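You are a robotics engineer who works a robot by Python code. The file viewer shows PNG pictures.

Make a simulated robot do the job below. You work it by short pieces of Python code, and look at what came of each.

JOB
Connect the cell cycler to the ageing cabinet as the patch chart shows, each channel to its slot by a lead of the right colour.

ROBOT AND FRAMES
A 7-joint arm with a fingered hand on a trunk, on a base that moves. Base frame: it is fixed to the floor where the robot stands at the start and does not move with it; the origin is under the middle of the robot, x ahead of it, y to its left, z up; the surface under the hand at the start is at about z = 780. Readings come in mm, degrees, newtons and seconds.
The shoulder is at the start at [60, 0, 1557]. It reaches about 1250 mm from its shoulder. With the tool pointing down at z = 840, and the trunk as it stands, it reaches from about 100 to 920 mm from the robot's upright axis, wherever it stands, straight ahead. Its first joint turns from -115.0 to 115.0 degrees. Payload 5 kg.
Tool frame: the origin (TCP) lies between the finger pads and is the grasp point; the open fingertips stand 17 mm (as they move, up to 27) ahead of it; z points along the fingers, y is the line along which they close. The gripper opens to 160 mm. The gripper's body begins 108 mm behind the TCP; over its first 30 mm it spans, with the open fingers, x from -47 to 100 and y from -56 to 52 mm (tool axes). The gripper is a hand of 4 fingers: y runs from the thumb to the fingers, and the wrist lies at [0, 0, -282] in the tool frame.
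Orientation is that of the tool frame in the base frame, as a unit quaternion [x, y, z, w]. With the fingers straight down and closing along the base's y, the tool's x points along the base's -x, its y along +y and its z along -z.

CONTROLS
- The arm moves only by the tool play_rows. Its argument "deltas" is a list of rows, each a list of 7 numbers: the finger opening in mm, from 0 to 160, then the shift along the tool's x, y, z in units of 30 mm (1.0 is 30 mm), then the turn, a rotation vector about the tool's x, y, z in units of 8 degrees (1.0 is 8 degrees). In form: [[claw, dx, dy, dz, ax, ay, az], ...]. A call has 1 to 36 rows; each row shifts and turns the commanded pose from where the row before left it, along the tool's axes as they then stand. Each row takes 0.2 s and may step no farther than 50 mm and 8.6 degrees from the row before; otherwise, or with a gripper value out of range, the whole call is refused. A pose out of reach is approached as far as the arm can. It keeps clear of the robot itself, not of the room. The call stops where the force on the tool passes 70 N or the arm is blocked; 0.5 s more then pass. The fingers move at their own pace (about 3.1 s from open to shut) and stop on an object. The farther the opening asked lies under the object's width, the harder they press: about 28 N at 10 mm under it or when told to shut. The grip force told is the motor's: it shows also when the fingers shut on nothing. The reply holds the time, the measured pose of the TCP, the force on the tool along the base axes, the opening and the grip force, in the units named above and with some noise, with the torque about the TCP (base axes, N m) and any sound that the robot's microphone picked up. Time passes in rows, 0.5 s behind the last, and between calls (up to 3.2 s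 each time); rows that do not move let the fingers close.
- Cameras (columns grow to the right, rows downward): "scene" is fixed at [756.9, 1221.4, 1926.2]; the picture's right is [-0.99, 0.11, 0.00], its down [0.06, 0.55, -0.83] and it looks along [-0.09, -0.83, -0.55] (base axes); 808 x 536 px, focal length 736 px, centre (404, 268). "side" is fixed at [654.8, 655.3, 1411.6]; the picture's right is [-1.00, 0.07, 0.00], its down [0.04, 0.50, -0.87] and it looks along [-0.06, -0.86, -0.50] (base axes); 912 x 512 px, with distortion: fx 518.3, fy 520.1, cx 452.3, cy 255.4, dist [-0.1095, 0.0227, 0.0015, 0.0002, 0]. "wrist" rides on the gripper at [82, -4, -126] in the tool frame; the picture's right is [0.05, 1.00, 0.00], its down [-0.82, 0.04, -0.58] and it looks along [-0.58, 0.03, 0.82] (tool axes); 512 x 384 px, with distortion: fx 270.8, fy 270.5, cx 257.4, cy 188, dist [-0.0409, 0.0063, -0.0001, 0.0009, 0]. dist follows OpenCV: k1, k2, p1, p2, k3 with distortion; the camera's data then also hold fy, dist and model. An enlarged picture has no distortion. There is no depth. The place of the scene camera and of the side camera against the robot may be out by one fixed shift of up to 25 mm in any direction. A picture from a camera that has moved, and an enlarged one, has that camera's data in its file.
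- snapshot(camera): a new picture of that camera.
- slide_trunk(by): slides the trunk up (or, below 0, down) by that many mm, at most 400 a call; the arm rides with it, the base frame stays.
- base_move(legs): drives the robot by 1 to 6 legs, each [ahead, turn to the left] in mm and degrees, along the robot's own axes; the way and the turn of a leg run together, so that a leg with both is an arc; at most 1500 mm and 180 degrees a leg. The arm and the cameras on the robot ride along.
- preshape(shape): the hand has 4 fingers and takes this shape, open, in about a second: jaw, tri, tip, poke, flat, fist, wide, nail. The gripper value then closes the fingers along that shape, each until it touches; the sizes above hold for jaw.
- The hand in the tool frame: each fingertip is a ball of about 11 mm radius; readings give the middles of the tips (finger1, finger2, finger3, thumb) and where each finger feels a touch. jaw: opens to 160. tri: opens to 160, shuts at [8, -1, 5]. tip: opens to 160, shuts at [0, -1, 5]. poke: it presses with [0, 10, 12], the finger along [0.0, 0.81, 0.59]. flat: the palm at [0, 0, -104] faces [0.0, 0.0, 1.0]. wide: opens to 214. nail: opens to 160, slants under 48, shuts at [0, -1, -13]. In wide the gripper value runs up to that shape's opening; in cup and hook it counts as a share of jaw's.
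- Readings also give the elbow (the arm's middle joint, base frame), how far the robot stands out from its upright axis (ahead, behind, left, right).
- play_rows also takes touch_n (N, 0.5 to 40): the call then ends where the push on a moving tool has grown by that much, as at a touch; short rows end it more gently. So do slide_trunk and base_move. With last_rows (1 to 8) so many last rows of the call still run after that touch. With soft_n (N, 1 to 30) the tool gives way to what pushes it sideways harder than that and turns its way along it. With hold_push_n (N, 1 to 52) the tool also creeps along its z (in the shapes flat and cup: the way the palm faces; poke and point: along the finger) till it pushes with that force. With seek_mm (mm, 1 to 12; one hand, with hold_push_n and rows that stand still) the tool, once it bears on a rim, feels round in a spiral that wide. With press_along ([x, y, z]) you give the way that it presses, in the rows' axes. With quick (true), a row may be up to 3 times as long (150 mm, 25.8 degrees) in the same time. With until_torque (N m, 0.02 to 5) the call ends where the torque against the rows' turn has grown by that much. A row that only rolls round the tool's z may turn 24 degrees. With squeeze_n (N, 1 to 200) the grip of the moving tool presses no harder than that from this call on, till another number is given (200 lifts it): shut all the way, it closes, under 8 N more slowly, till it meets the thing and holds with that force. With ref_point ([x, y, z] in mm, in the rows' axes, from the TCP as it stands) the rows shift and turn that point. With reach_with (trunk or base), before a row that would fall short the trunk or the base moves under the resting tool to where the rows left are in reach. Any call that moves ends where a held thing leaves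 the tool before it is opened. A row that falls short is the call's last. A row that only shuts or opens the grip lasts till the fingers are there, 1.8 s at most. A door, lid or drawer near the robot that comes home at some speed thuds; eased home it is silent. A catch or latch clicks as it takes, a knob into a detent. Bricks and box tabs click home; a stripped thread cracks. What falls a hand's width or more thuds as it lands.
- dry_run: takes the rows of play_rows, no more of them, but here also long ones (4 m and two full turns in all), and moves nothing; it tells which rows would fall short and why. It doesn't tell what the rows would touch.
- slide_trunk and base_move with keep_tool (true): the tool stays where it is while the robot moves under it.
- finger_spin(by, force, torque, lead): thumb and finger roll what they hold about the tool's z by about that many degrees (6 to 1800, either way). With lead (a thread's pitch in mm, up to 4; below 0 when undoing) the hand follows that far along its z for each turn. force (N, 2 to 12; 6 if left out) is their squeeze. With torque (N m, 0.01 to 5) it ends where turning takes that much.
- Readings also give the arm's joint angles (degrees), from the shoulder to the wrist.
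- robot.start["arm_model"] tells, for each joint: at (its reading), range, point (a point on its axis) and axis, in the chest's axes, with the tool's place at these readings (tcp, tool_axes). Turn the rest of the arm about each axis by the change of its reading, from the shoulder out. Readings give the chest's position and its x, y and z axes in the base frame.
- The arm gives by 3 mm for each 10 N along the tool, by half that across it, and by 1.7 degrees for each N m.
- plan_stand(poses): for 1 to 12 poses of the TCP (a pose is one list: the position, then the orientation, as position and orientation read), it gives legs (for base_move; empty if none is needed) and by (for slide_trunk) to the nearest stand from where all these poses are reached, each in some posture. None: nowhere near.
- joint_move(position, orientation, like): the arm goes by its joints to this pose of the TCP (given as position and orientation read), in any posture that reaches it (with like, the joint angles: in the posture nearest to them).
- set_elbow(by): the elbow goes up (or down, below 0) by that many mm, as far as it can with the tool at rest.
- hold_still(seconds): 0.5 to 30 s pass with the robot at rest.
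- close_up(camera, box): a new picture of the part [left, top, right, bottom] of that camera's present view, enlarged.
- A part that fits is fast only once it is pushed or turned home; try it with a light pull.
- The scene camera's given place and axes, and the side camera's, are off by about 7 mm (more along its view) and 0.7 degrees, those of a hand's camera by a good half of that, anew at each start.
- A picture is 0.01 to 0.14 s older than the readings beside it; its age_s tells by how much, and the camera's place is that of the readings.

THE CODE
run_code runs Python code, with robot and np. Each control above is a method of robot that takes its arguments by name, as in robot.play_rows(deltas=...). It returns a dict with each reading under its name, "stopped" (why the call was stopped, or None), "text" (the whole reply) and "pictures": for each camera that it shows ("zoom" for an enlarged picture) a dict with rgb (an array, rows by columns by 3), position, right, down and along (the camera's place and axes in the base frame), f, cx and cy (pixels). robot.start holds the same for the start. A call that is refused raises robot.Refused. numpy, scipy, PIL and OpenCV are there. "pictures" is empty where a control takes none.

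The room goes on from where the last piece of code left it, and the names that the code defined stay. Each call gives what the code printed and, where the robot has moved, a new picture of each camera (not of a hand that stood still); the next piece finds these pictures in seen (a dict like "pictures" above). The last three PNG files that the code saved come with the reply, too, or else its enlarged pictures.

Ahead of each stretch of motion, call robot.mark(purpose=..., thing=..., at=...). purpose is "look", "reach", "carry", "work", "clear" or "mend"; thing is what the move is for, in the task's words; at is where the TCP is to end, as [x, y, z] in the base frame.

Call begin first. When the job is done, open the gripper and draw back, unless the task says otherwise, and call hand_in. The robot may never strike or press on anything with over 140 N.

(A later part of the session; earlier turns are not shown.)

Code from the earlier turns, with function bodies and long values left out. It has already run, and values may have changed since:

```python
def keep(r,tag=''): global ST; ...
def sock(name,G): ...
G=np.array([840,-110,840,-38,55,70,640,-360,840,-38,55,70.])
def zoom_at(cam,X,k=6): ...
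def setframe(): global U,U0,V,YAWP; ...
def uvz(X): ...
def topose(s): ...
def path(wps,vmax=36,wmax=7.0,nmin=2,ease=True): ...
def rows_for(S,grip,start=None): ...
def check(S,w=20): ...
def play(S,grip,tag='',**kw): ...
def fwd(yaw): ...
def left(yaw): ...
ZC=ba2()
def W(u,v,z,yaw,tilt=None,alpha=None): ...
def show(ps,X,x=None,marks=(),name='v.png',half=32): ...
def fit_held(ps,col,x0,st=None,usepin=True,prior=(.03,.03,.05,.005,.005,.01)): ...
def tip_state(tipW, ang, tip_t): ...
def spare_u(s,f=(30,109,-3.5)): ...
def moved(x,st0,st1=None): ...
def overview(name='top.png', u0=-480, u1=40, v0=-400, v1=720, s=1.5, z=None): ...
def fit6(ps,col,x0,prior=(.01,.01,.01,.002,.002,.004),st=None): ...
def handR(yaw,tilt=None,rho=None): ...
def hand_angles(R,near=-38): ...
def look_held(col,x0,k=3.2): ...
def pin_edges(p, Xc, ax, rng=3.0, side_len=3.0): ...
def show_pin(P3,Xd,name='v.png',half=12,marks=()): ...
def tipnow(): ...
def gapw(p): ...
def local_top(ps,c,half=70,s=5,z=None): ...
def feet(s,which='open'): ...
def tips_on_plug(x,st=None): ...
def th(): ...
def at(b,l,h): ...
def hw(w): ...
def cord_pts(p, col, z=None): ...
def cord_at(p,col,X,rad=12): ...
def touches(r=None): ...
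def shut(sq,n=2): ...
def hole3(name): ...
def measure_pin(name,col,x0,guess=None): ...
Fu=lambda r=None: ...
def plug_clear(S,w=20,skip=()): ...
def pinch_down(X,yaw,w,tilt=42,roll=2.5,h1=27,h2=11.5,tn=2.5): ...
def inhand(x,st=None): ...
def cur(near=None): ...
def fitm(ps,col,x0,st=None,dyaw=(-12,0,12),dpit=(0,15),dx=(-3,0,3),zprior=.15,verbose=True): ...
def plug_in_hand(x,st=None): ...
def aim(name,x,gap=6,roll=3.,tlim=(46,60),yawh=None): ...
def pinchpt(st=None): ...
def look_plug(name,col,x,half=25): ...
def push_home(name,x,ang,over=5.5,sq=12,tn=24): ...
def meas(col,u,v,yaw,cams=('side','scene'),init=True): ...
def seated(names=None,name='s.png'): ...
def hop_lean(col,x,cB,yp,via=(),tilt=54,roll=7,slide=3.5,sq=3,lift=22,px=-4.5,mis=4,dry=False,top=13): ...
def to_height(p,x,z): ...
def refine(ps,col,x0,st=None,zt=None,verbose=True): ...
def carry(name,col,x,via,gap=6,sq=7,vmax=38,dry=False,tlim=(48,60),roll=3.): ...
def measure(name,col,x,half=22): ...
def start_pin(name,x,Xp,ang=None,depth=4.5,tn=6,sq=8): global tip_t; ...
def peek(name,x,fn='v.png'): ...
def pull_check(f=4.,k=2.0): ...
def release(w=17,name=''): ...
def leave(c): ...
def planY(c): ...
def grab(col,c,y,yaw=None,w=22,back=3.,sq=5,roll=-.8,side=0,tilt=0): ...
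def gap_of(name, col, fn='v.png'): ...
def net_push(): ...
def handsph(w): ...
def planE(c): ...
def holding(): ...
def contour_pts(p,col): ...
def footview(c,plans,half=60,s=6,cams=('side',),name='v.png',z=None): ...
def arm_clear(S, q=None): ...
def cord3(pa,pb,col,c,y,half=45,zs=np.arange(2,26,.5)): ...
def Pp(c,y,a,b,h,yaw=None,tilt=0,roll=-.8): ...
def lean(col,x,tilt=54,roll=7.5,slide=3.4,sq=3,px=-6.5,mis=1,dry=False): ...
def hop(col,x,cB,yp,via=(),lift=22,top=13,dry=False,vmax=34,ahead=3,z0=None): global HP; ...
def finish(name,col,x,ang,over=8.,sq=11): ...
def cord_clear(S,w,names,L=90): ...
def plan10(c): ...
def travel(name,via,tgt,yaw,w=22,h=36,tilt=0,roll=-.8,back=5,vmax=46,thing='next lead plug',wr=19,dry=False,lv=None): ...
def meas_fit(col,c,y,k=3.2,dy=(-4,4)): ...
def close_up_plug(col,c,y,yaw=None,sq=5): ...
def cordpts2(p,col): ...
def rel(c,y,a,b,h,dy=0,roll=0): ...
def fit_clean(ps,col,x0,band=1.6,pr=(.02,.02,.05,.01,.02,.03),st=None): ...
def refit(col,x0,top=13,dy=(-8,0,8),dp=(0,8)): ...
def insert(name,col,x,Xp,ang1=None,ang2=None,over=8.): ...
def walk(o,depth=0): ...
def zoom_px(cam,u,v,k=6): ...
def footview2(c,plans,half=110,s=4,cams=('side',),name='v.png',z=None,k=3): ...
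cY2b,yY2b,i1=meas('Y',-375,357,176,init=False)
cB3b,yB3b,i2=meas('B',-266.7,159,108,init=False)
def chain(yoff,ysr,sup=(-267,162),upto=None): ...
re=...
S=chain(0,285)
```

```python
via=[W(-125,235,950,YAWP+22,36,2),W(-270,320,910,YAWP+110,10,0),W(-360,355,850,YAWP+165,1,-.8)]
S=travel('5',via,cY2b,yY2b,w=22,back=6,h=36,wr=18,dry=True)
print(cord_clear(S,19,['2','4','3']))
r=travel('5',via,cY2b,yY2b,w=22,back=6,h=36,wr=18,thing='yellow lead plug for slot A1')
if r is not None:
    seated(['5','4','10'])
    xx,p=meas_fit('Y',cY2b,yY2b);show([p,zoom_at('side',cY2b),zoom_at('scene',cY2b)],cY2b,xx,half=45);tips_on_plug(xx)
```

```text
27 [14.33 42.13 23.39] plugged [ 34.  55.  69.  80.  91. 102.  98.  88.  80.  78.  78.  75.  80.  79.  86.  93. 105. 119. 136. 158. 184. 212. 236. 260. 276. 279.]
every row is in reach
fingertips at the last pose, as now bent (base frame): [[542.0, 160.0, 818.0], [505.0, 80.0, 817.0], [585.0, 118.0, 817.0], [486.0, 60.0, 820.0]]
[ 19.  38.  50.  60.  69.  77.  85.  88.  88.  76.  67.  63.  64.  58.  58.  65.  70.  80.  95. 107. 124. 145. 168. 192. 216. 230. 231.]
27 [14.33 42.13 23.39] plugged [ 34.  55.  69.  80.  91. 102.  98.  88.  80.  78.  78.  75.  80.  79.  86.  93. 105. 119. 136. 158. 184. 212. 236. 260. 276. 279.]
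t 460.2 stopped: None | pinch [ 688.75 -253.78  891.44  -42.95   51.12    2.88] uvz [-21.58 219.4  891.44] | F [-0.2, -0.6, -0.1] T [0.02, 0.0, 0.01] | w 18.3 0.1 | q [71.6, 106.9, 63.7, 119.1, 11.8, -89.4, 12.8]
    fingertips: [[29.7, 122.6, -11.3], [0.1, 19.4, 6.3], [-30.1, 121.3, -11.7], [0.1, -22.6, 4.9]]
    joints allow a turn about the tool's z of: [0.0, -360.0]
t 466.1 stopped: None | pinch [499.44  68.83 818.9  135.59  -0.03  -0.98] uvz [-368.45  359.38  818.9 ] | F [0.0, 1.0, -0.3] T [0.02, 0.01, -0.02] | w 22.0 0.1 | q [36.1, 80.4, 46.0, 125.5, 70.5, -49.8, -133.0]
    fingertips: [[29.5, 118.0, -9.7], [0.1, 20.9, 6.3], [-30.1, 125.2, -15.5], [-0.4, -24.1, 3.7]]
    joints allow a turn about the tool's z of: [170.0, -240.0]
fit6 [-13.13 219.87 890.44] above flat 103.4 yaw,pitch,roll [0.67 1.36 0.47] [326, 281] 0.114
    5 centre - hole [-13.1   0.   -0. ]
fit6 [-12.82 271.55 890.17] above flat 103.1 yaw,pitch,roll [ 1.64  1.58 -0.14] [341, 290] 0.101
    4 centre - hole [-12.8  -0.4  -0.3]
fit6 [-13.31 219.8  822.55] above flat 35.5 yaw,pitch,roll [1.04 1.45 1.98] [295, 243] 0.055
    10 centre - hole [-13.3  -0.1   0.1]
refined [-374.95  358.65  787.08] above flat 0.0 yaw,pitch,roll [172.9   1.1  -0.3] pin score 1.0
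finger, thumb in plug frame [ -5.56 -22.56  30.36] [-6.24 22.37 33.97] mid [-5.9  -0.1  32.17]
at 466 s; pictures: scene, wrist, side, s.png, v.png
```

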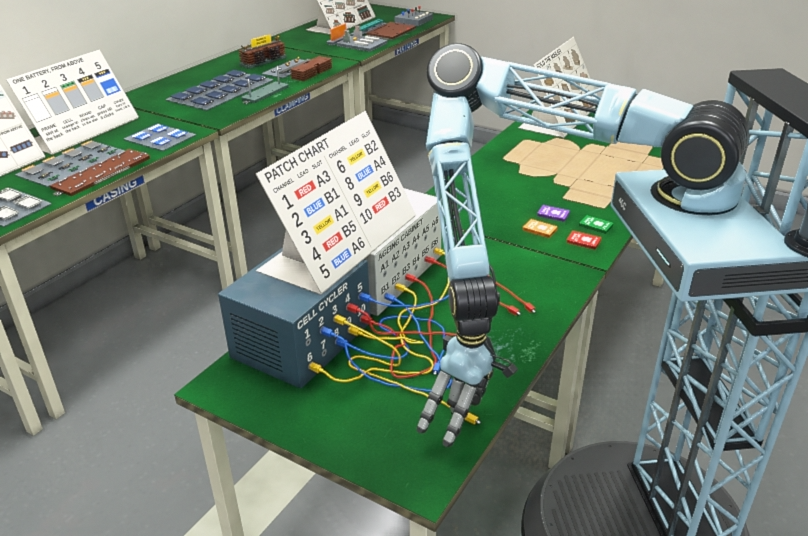

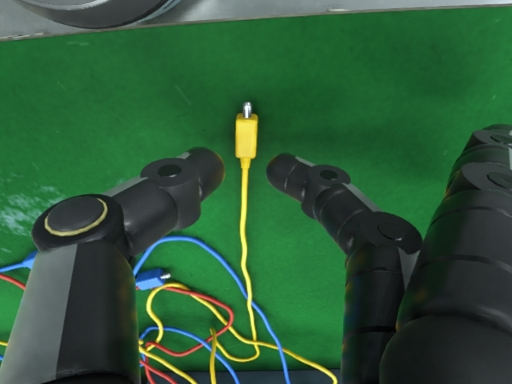

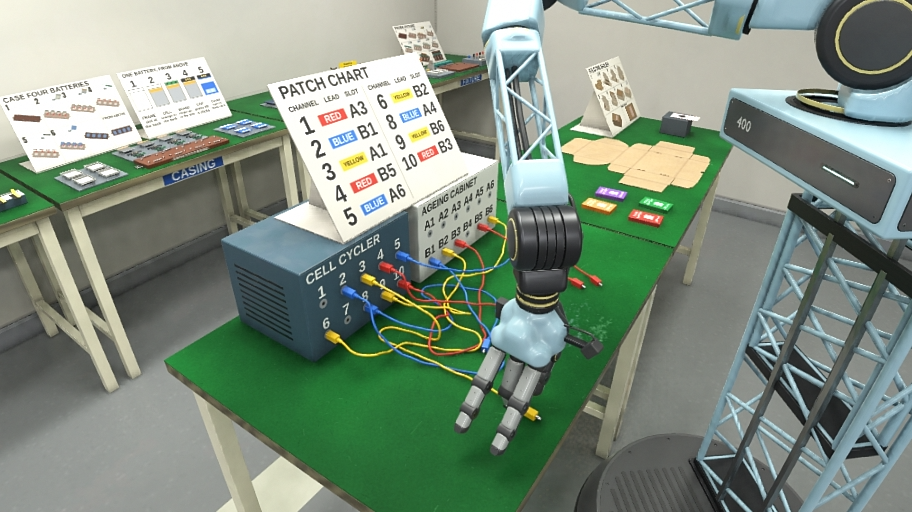

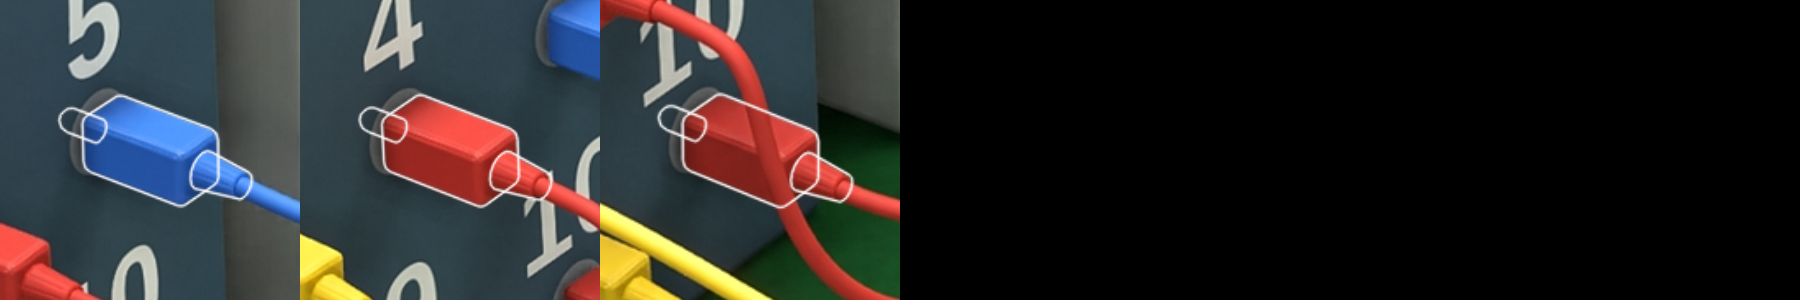

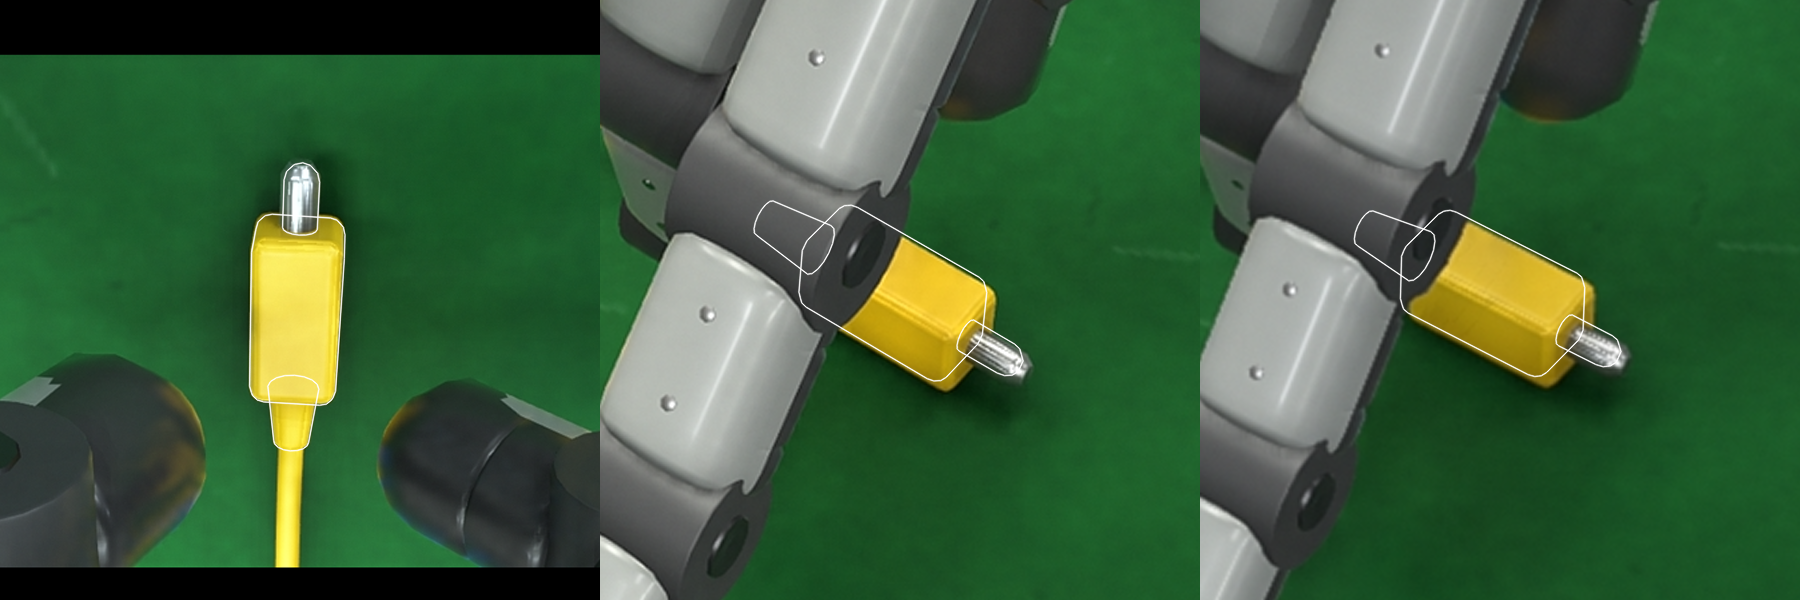

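```python
robot.mark(purpose='reach',thing='yellow lead plug for slot A1',at=topose(Pp(xx[:3],xx[3],-6,0,13))[0].tolist())
r=pinch_down(xx[:3]-fwd(xx[3])*5.8,xx[3],22,0,-.8,h1=27,h2=9,tn=2.5)
xA=close_up_plug('Y',np.r_[cY2b[:2],ZC],xx[3])
def chain2(ysr):
    c=cur(xA[3]);ys=YAWP+ysr;ye=YAWP+356;sup=(-268,160)
    wp=[c,W(-345,265,830,YAWP+225,0,0),W(*sup,806,ys,0,0),W(*sup,803,ys,54,7.5),W(-240,135,860,(ys*2+ye)/3,54,7),W(-130,110,905,ye-8,52,4),W(-34,108.6,893,ye,50,3),W(-14,108.6,893,ye-2,50,3)]
    return np.vstack([path(wp[:3],vmax=140,wmax=12,ease=False),path(wp[2:4],vmax=140,wmax=8,ease=False),path(wp[3:],vmax=60,wmax=8,ease=False)])
for ysr in (270,280,290):
    S=chain2(ysr);t=robot.dry_run(deltas=rows_for(S,0))['text'];print(ysr,len(S),t.split('\n')[0][:260])
```

```text
t 468.3 stopped: stopped in row 8: the force on the tool changed by as much as was asked; the commanded pose now lies on the row's line, as far along as the tool got | pinch [498.56  69.67 793.3  135.7    0.15  -0.55] uvz [-369.66  359.51  793.3 ] | F [-0.8, -0.4, 0.9] T [-0.01, -0.01, 0.0] | w 22.7 0.1 | q [35.9, 82.8, 44.6, 124.0, 68.1, -49.2, -132.5]
    fingertips: [[29.5, 118.0, -9.7], [0.1, 20.9, 6.3], [-30.1, 125.2, -15.5], [-0.4, -24.1, 3.7]]
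    touch: [-, [-4.2, 19.4, 18.1], -, [-6.9, -26.5, 19.1]]
    joints allow a turn about the tool's z of: [140.0, -240.0]
   tip heights [26.55 11.42 32.13 14.45]
t 470.0 stopped: None | pinch [497.85  67.88 793.8  135.7    0.25  -0.6 ] uvz [-369.13  357.65  793.8 ] | F [0.0, -0.5, 1.8] T [-0.04, 0.06, 0.0] | w 7.4 4.9 | q [35.9, 82.7, 44.5, 124.1, 68.1, -49.2, -132.5]
    mean force: [0.03, -0.74, 1.81]
    fingertips: [[29.2, 111.2, -3.8], [-0.2, 13.6, 6.8], [-29.9, 108.6, -3.8], [0.4, -17.4, 4.2]]
    touch: [-, [0.3, 6.4, 7.2], -, [-1.0, -9.8, 8.1]]
    joints allow a turn about the tool's z of: [140.0, -240.0]
   tip heights [21.19 11.48 20.95 14.4 ]
holding True
refined [-375.41  357.16  787.08] above flat 0.0 yaw,pitch,roll [174.   2.  -0.] pin score 1.0
finger, thumb in plug frame [ -6.36 -14.73   5.19] [-5.33 16.23  8.1 ] mid [-5.84  0.75  6.64]
mismatch 0.6
270 28 every row is in reach
280 27 every row is in reach
290 27 every row is in reach
at 470 s; pictures: scene, wrist, side, v.png
```

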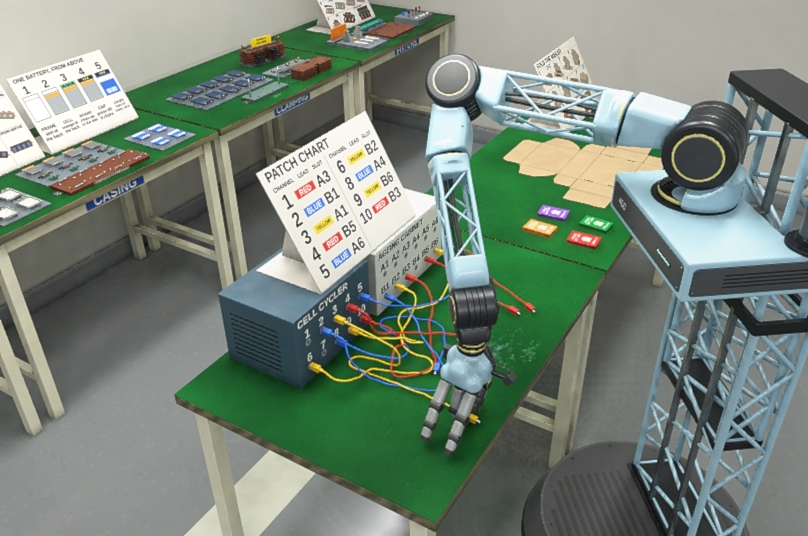

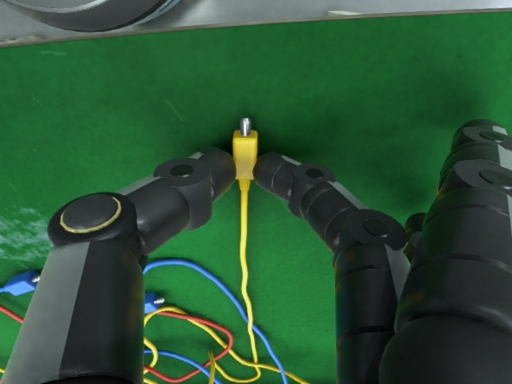

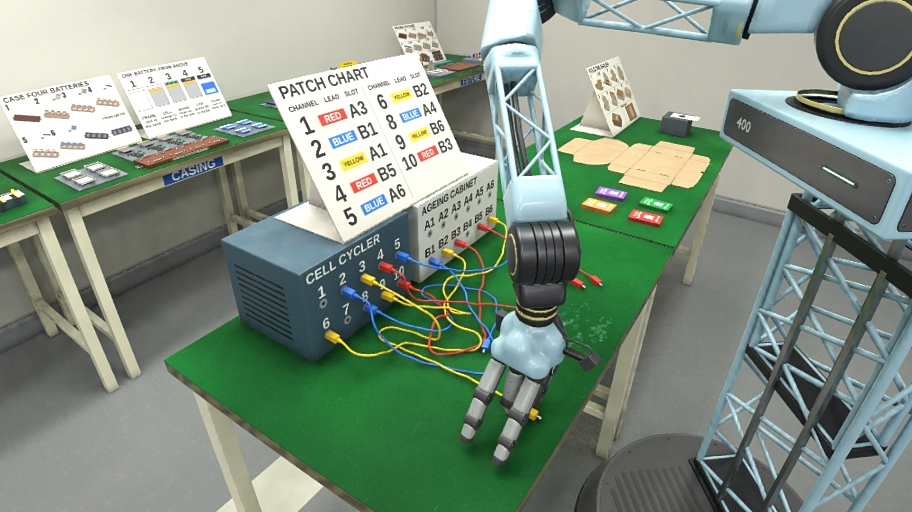

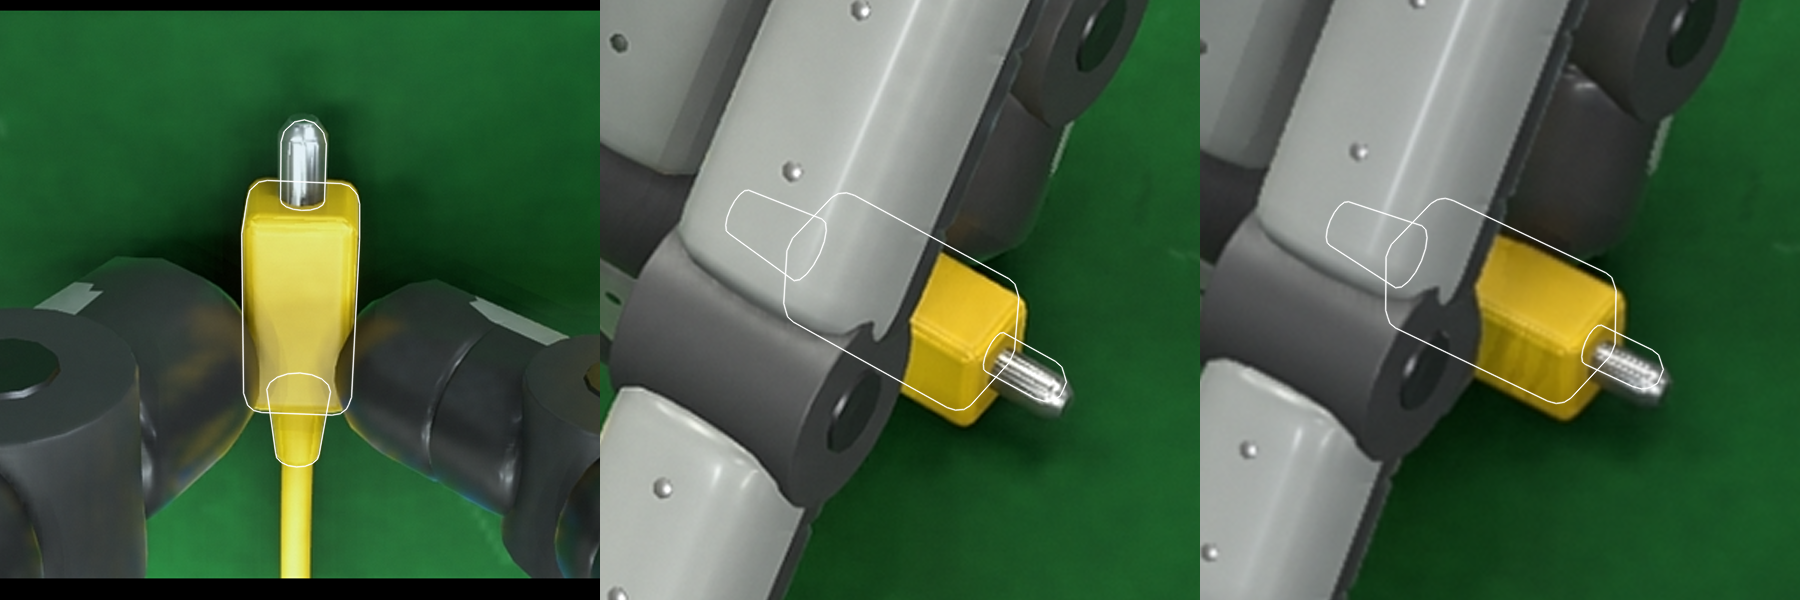

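```python
xA[4:]=0;xA[:3]+=left(xA[3])*.5
yp=YAWP+280;z=cur()[2]
via=[W(-362,315,z+32,YAWP+198,0,0),W(-325,240,z+38,YAWP+243,0,0),W(-283,187,z+28,YAWP+273,0,0)]
x=hop('Y',xA,cB3b,yp,via=via,ahead=3.5)
print(x,cur(yp))
```

```text
rows 18 clear [195.43 222.87  11.79] plugged 167.0
t 474.1 stopped: None | pinch [ 454.71 -147.5   807.2  -118.82   -0.04   -0.16] uvz [-271.83  160.72  807.2 ] | F [0.1, -0.1, -0.7] T [0.01, 0.0, 0.0] | w 7.5 5.3 | q [20.2, 62.5, -0.2, 128.0, -0.8, -10.6, -170.7]
    fingertips: [[30.2, 111.4, -3.6], [0.1, 14.1, 6.6], [-29.7, 100.7, 1.8], [0.4, -17.4, 4.2]]
    touch: [-, [-0.3, 5.6, 7.6], -, [0.0, -6.6, 5.2]]
    joints allow a turn about the tool's z of: [360.0, -100.0]
   tip heights [35.09 25.18 29.76 27.67]
refined [-269.82  154.8   800.28] above flat 13.2 yaw,pitch,roll [-81.5   0.8  -0.5] pin score 1.0
finger, thumb in plug frame [ -5.92 -15.25   5.42] [-5.73 16.22  8.19] mid [-5.82  0.49  6.81]
off the support (along, left) [ 0.3 -2.9] z err 0.1
[ 452.69 -153.42  800.28 -119.08    0.75   -0.52] [ 454.71 -147.5   807.2   241.18   -0.04   -0.16]
at 474 s; pictures: scene, wrist, side, v.png
```

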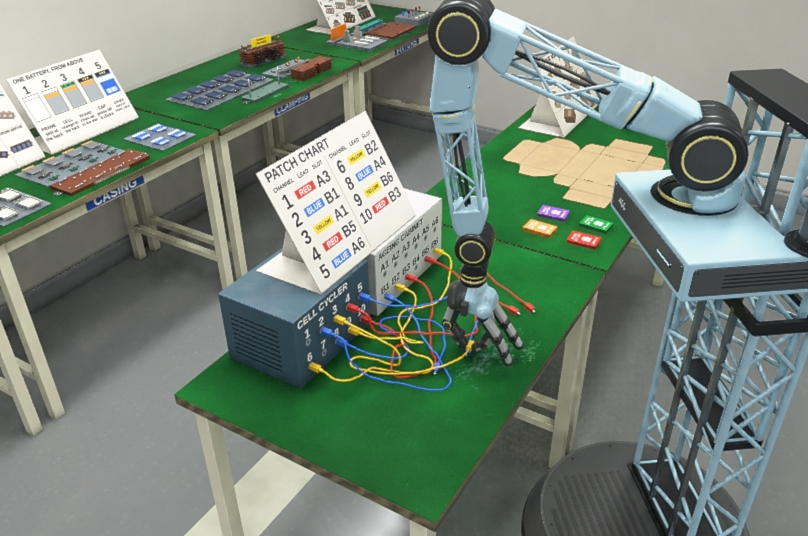

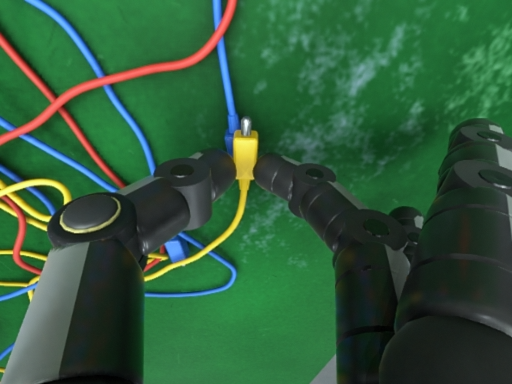

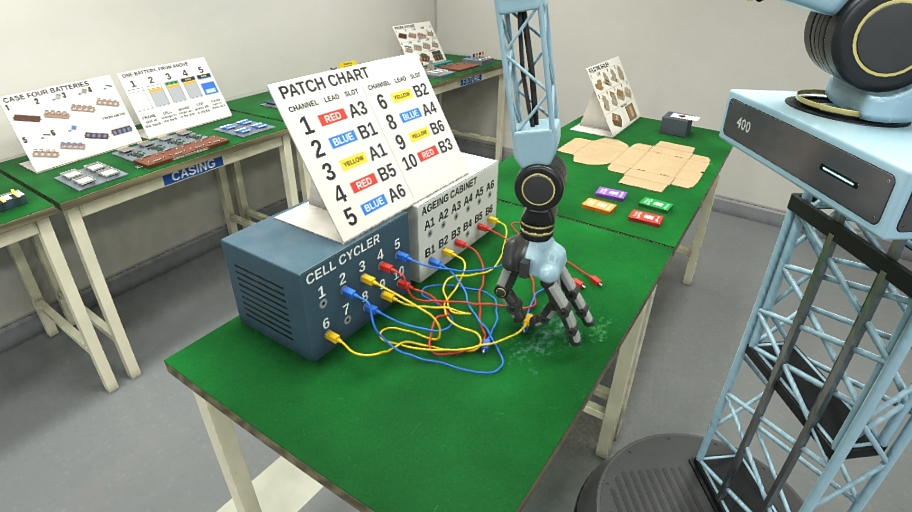

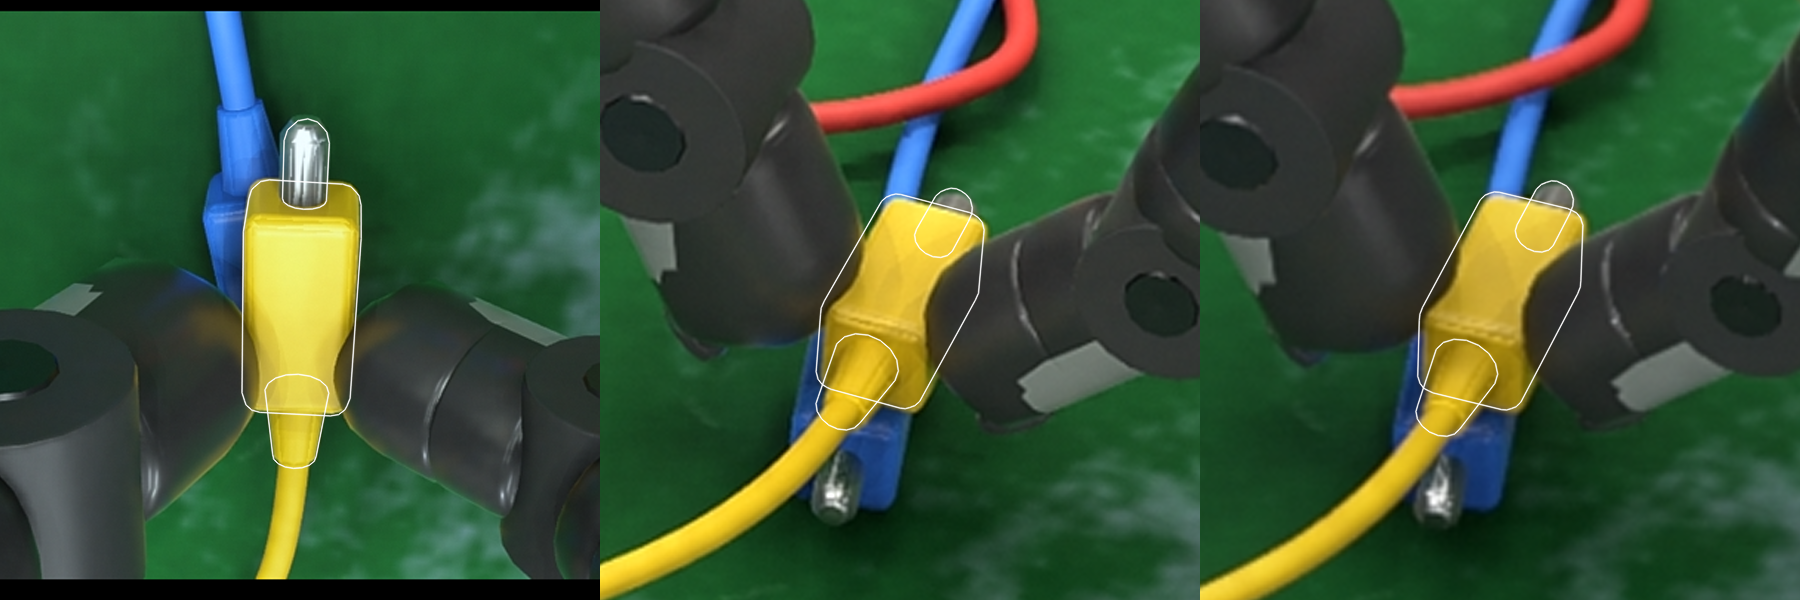

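```python
x[4:]=0;xH=x.copy()
SL=lean('Y',xH,px=-6.5,mis=1,roll=7.5,slide=3.7,dry=True)
e=SL[-1];wp=[e,W(-245,138,858,YAWP-58,54,7),W(-135,110,905,YAWP-14,52,4),W(-34,108.6,893,YAWP-4,50,3),W(-14,108.6,893,YAWP-6,50,3)]
S=np.vstack([SL,path(wp,vmax=38,wmax=7.5)]);t=robot.dry_run(deltas=rows_for(S,0))['text'];print(len(S),t[:250])
if 'every row' in t:
    x=lean('Y',xH,px=-6.5,mis=1,roll=7.5,slide=3.7);print(x,cur(x[3]))
```

```text
clear [196.22 225.01   6.96] plugged 162.0
every row is in reach
fingertips at the last pose, as now bent (base frame): [[361.0, -104.0, 848.0], [445.0, -142.0, 804.0], [378.0, -79.0, 795.0], [474.0, -156.0, 802.0]]
22 every row is in reach
fingertips at the last pose, as now bent (base frame): [[563.0, -433.0, 929.0], [621.0, -356.0, 893.0], [543.0, -404.0, 878.0], [641.0, -331.0, 893.0]]
clear [196.22 225.01   6.96] plugged 162.0
t 476.2 stopped: None | pinch [ 457.15 -149.05  804.67 -119.95   54.03    7.56] uvz [-268.95  160.99  804.67] | F [-0.2, 0.0, 1.5] T [-0.01, -0.02, -0.01] | w 6.8 2.7 | q [-34.1, 85.5, -31.7, 103.6, 2.7, 40.0, -139.9]
    fingertips: [[30.1, 111.4, -3.1], [-0.3, 11.4, 5.4], [-30.0, 109.5, -3.8], [0.5, -16.0, 4.8]]
    touch: [-, [1.0, 6.5, 4.6], -, [-0.3, -7.4, 3.8]]
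    joints allow a turn about the tool's z of: [120.0, -80.0]
   tip heights [67.74 25.23 19.68 22.62]
holding True
refined [-267.04  152.76  800.28] above flat 13.2 yaw,pitch,roll [-83.4   8.8  -2.6] pin score 1.0
finger, thumb in plug frame [ -7.25 -12.6    6.15] [-8.17 14.78  4.91] mid [-7.71  1.09  5.53]
mismatch -1.1
[ 453.64 -156.73  800.28 -121.01    8.83   -2.64] [ 457.15 -149.05  804.67 -119.95   54.03    7.56]
at 476 s; pictures: scene, wrist, side, v.png
```

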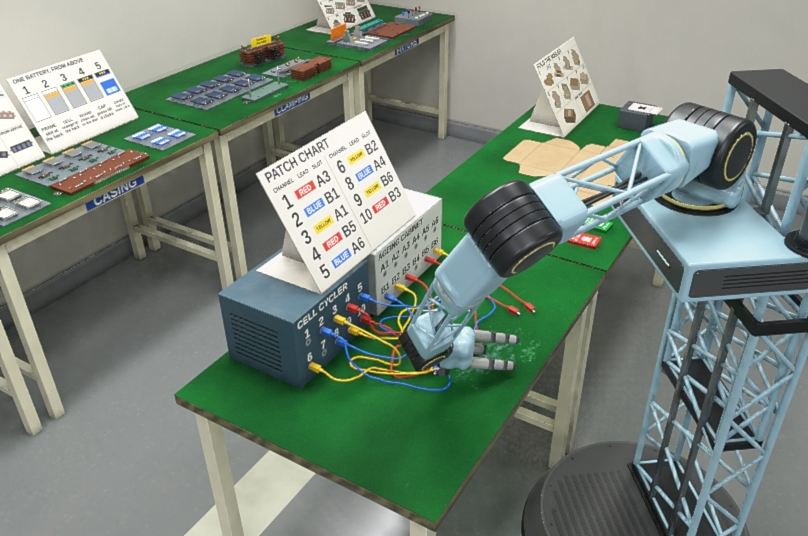

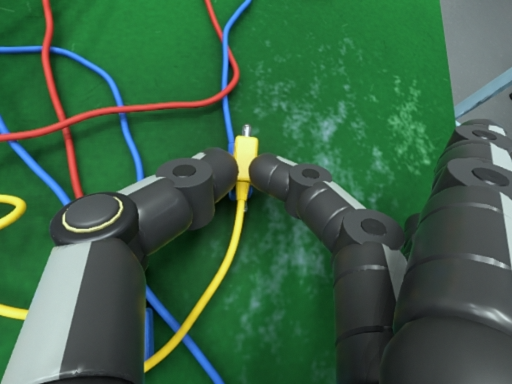

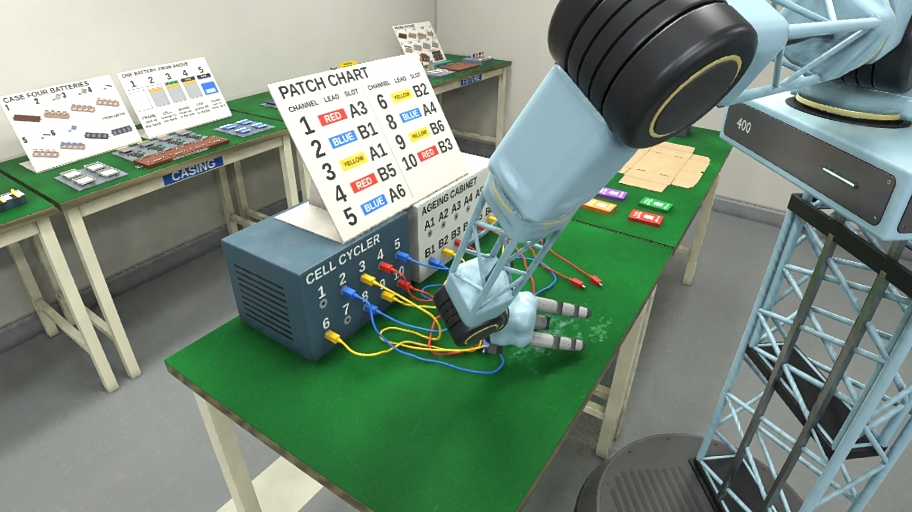

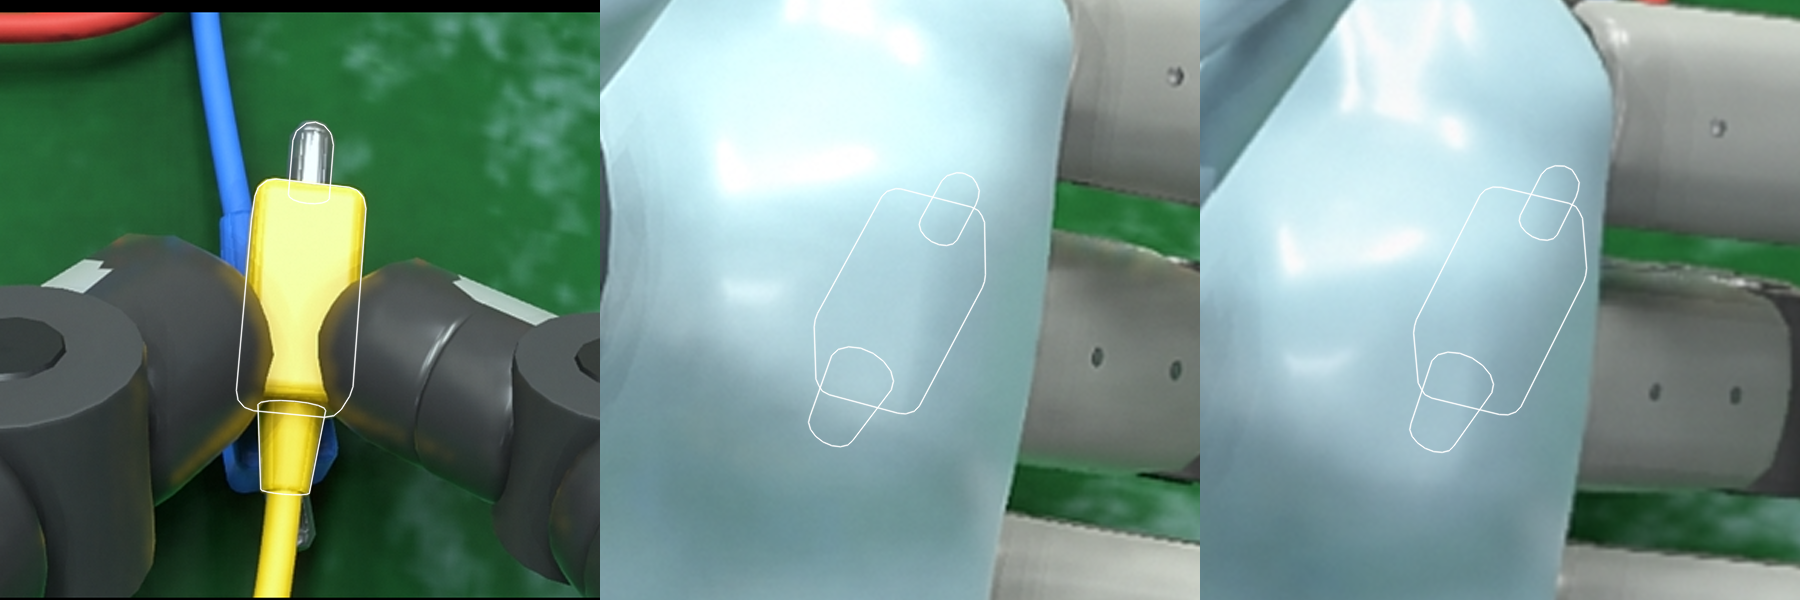

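```python
c=cur(x[3]);s=c.copy();s[2]-=2.8
r=play(np.array([c+(s-c)*.6,s]),0,'settle',squeeze_n=3);th()
x0=x.copy();x0[4]=4
ps=[zoom_at('wrist',x0[:3],3.2)];x=fitm(ps,'Y',x0,ST,dyaw=(-5,0,5),dpit=(0,8),dx=(-2,2),zprior=.3,verbose=False);x=refine(ps,'Y',x,zt=ZC+13.2);tips_on_plug(x);show(ps,x[:3],x,half=36)
```

```text
t 476.9 stopped: None | pinch [ 457.27 -147.97  800.58 -119.67   54.18    7.49] uvz [-269.52  161.92  800.58] | F [-0.3, -0.6, 1.5] T [-0.03, -0.01, 0.02] | w 6.8 2.9 | q [-34.1, 85.9, -31.6, 103.3, 2.7, 40.1, -139.8]
    fingertips: [[30.1, 111.4, -3.1], [-0.3, 11.4, 5.4], [-30.0, 109.5, -3.8], [0.5, -16.0, 4.8]]
    touch: [-, [1.2, 4.4, 5.2], -, [-1.5, -8.2, 3.7]]
    joints allow a turn about the tool's z of: [120.0, -80.0]
   tip heights [63.54 21.13 15.38 18.55]
refined [-267.15  154.93  800.28] above flat 13.2 yaw,pitch,roll [-84.    1.   -1.7] pin score 1.0
finger, thumb in plug frame [ -6.81 -13.     1.17] [-7.78 14.34 -0.6 ] mid [-7.29  0.67  0.29]
at 477 s; pictures: scene, wrist, side, v.png
```

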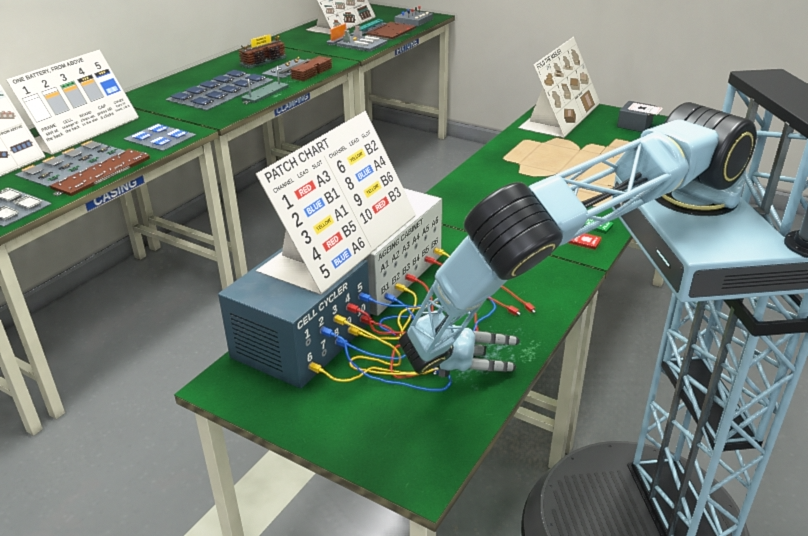

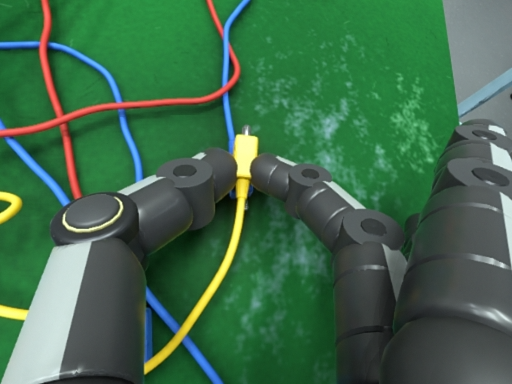

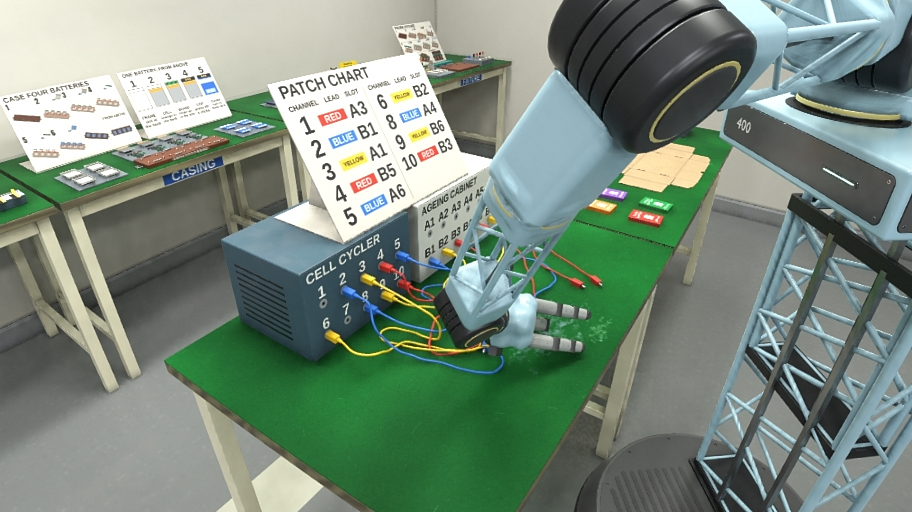

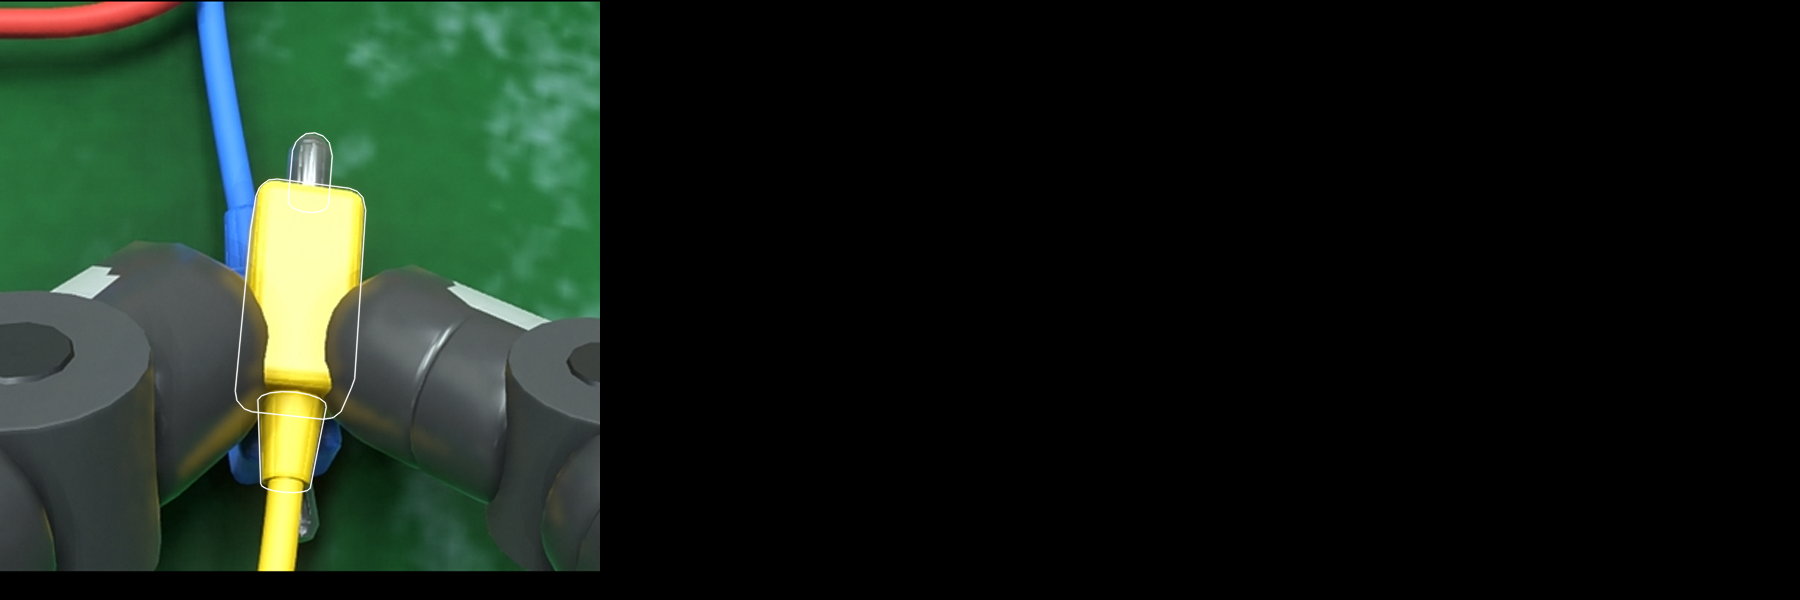

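```python
x[2]-=.6
via=[W(-250,140,858,YAWP-60,54,7),W(-145,112,908,YAWP-16,53,4)]
S=carry('A1','Y',x,via,gap=6.5,roll=3,dry=True,tlim=(47,56));print(cord_clear(S,10,['5','4','B1','B2','B3']))
x,Xp=carry('A1','Y',x,via,gap=6.5,roll=3,tlim=(47,56))
```

```text
aim: tilt 53.5 hand yaw -0.8 plug yaw -2.8 pitch 0.2 pinch [-36.3 108.3 891.2]
15 [15.14 48.52 18.06] plugged 48.0
Traceback (most recent call last):
  File "code236", line 3, in <module>
    S=carry('A1','Y',x,via,gap=6.5,roll=3,dry=True,tlim=(47,56));print(cord_clear(S,10,['5','4','B1','B2','B3']))
  File "code94", line 22, in carry
    t=robot.dry_run(deltas=rows_for(S,0))['text'];assert 'every row' in t,t
                                                         ^^^^^^^^^^^^^^^^
AssertionError: would fall short: row 14, 15 (row 14: joint 5 at its end (1 is at the shoulder); short by 25.0 mm and 1.0 degrees; another posture of the arm reaches the last pose; with reach_with the robot looks for a place from which the rows are in reach)
fingertips at the last pose, as now bent (base frame): [[549.0, -426.0, 927.0], [602.0, -341.0, 892.0], [521.0, -404.0, 879.0], [619.0, -320.0, 891.0]]
at 477 s; pictures: scene, wrist, side
```

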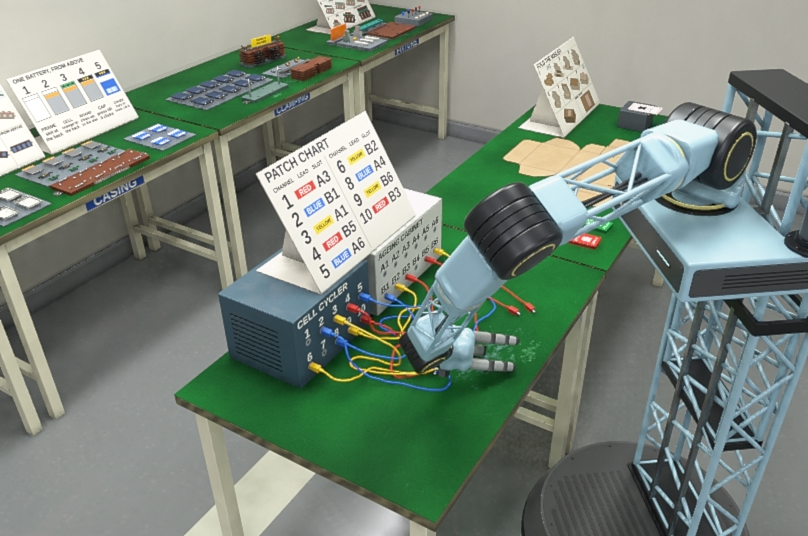

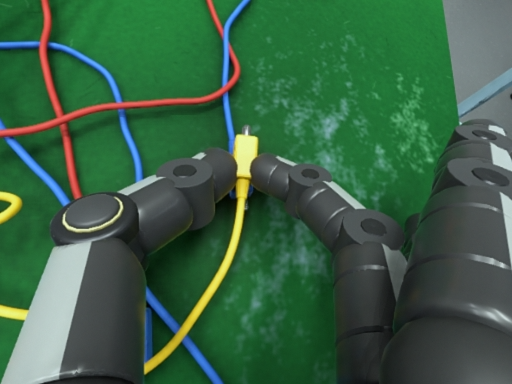

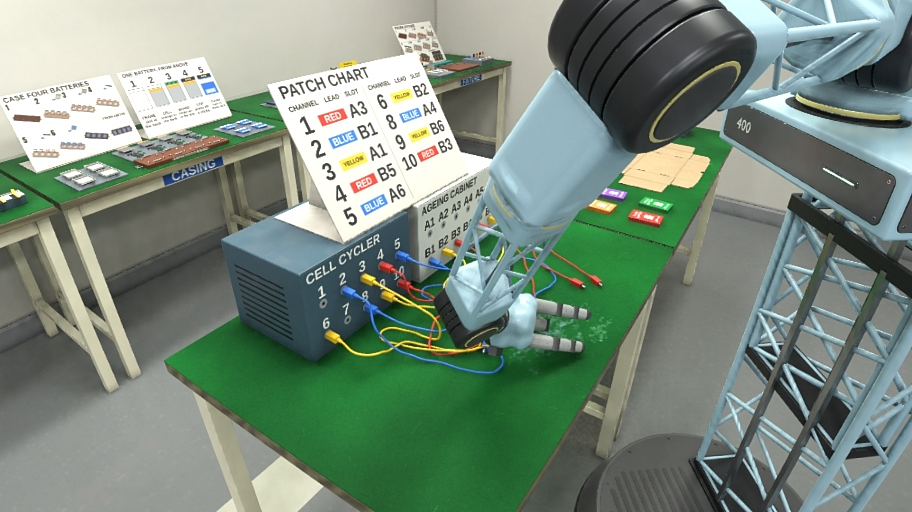

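```python
def tryc(via,yh,tilt,roll=3,vmax=38,gap=6.5):
    c=cur(x[3]);tip_t,ax_t=plug_in_hand(x);sE=tip_state(sock('A1',G)-U*gap,np.array([YAWP+yh,tilt,roll]),tip_t);a=uvz(sE[:3])
    s0=c.copy();s0[2]+=16
    S=path([c,s0,*via,W(a[0]-17,a[1],a[2]+5,sE[3],sE[4],sE[5]+1),sE],vmax=vmax,wmax=7.5)
    P=[sE.copy() for i in range(3)]
    for i,p in enumerate(P): p[:3]+=U*9*(i+1);p[3]=YAWP+min(yh,-5)
    return S,robot.dry_run(deltas=rows_for(np.vstack([S,P]),0))['text'].split('\n')[0][:150]
VS={'a':[W(-250,140,858,YAWP-60,54,7),W(-145,112,908,YAWP-16,53,4)],
    'b':[W(-245,138,858,YAWP-58,54,7),W(-135,110,905,YAWP-14,52,4)],
    'c':[W(-235,140,858,YAWP-68,54,7),W(-130,115,905,YAWP-32,52,4)],
    'd':[W(-260,145,858,YAWP-50,54,7),W(-180,115,905,YAWP-8,52,4)],
    'e':[W(-250,150,858,YAWP-60,50,7),W(-145,130,908,YAWP-20,48,4)],
    'f':[W(-250,140,858,YAWP-60,60,7),W(-145,112,908,YAWP-16,60,4)],
    'g':[W(-225,145,860,YAWP-72,52,7),W(-110,125,915,YAWP-42,50,6)]}
for k,v in VS.items():
    for yh,tl in ((-1,53.5),(-4,53),(-5,50)):
        S,t=tryc(v,yh,tl);print(k,yh,tl,len(S),t)
```

```text
a -1 53.5 15 would fall short: row 14, 15 (row 14: joint 5 at its end (1 is at the shoulder); short by 22.0 mm and 1.0 degrees; another posture of the arm reaches 
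a -4 53 15 every row is in reach
a -5 50 15 every row is in reach
b -1 53.5 15 would fall short: row 14, 15 (row 14: joint 5 at its end (1 is at the shoulder); short by 20.0 mm and 1.0 degrees; another posture of the arm reaches 
b -4 53 15 every row is in reach
b -5 50 15 every row is in reach
c -1 53.5 15 would fall short: row 14, 15 (row 14: joint 5 at its end (1 is at the shoulder); short by 16.0 mm and 1.0 degrees; another posture of the arm reaches 
c -4 53 14 every row is in reach
c -5 50 14 every row is in reach
d -1 53.5 17 would fall short: row 16, 17 (row 16: joint 5 at its end (1 is at the shoulder); short by 12.0 mm and 1.0 degrees; another posture of the arm reaches 
d -4 53 17 every row is in reach
d -5 50 17 every row is in reach
e -1 53.5 15 would fall short: row 14, 15 (row 14: joint 5 at its end (1 is at the shoulder); short by 17.0 mm and 1.0 degrees; another posture of the arm reaches 
e -4 53 15 every row is in reach
e -5 50 14 every row is in reach
f -1 53.5 15 would fall short: row 14, 15 (row 14: joint 5 at its end (1 is at the shoulder); short by 20.0 mm and 1.0 degrees; another posture of the arm reaches 
f -4 53 15 every row is in reach
f -5 50 15 every row is in reach
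g -1 53.5 15 would fall short: row 15 (row 15: joint 5 at its end (1 is at the shoulder); short by 11.0 mm and 2.0 degrees; another posture of the arm reaches the 
g -4 53 14 every row is in reach
g -5 50 14 every row is in reach
at 477 s; pictures: scene, wrist, side
```

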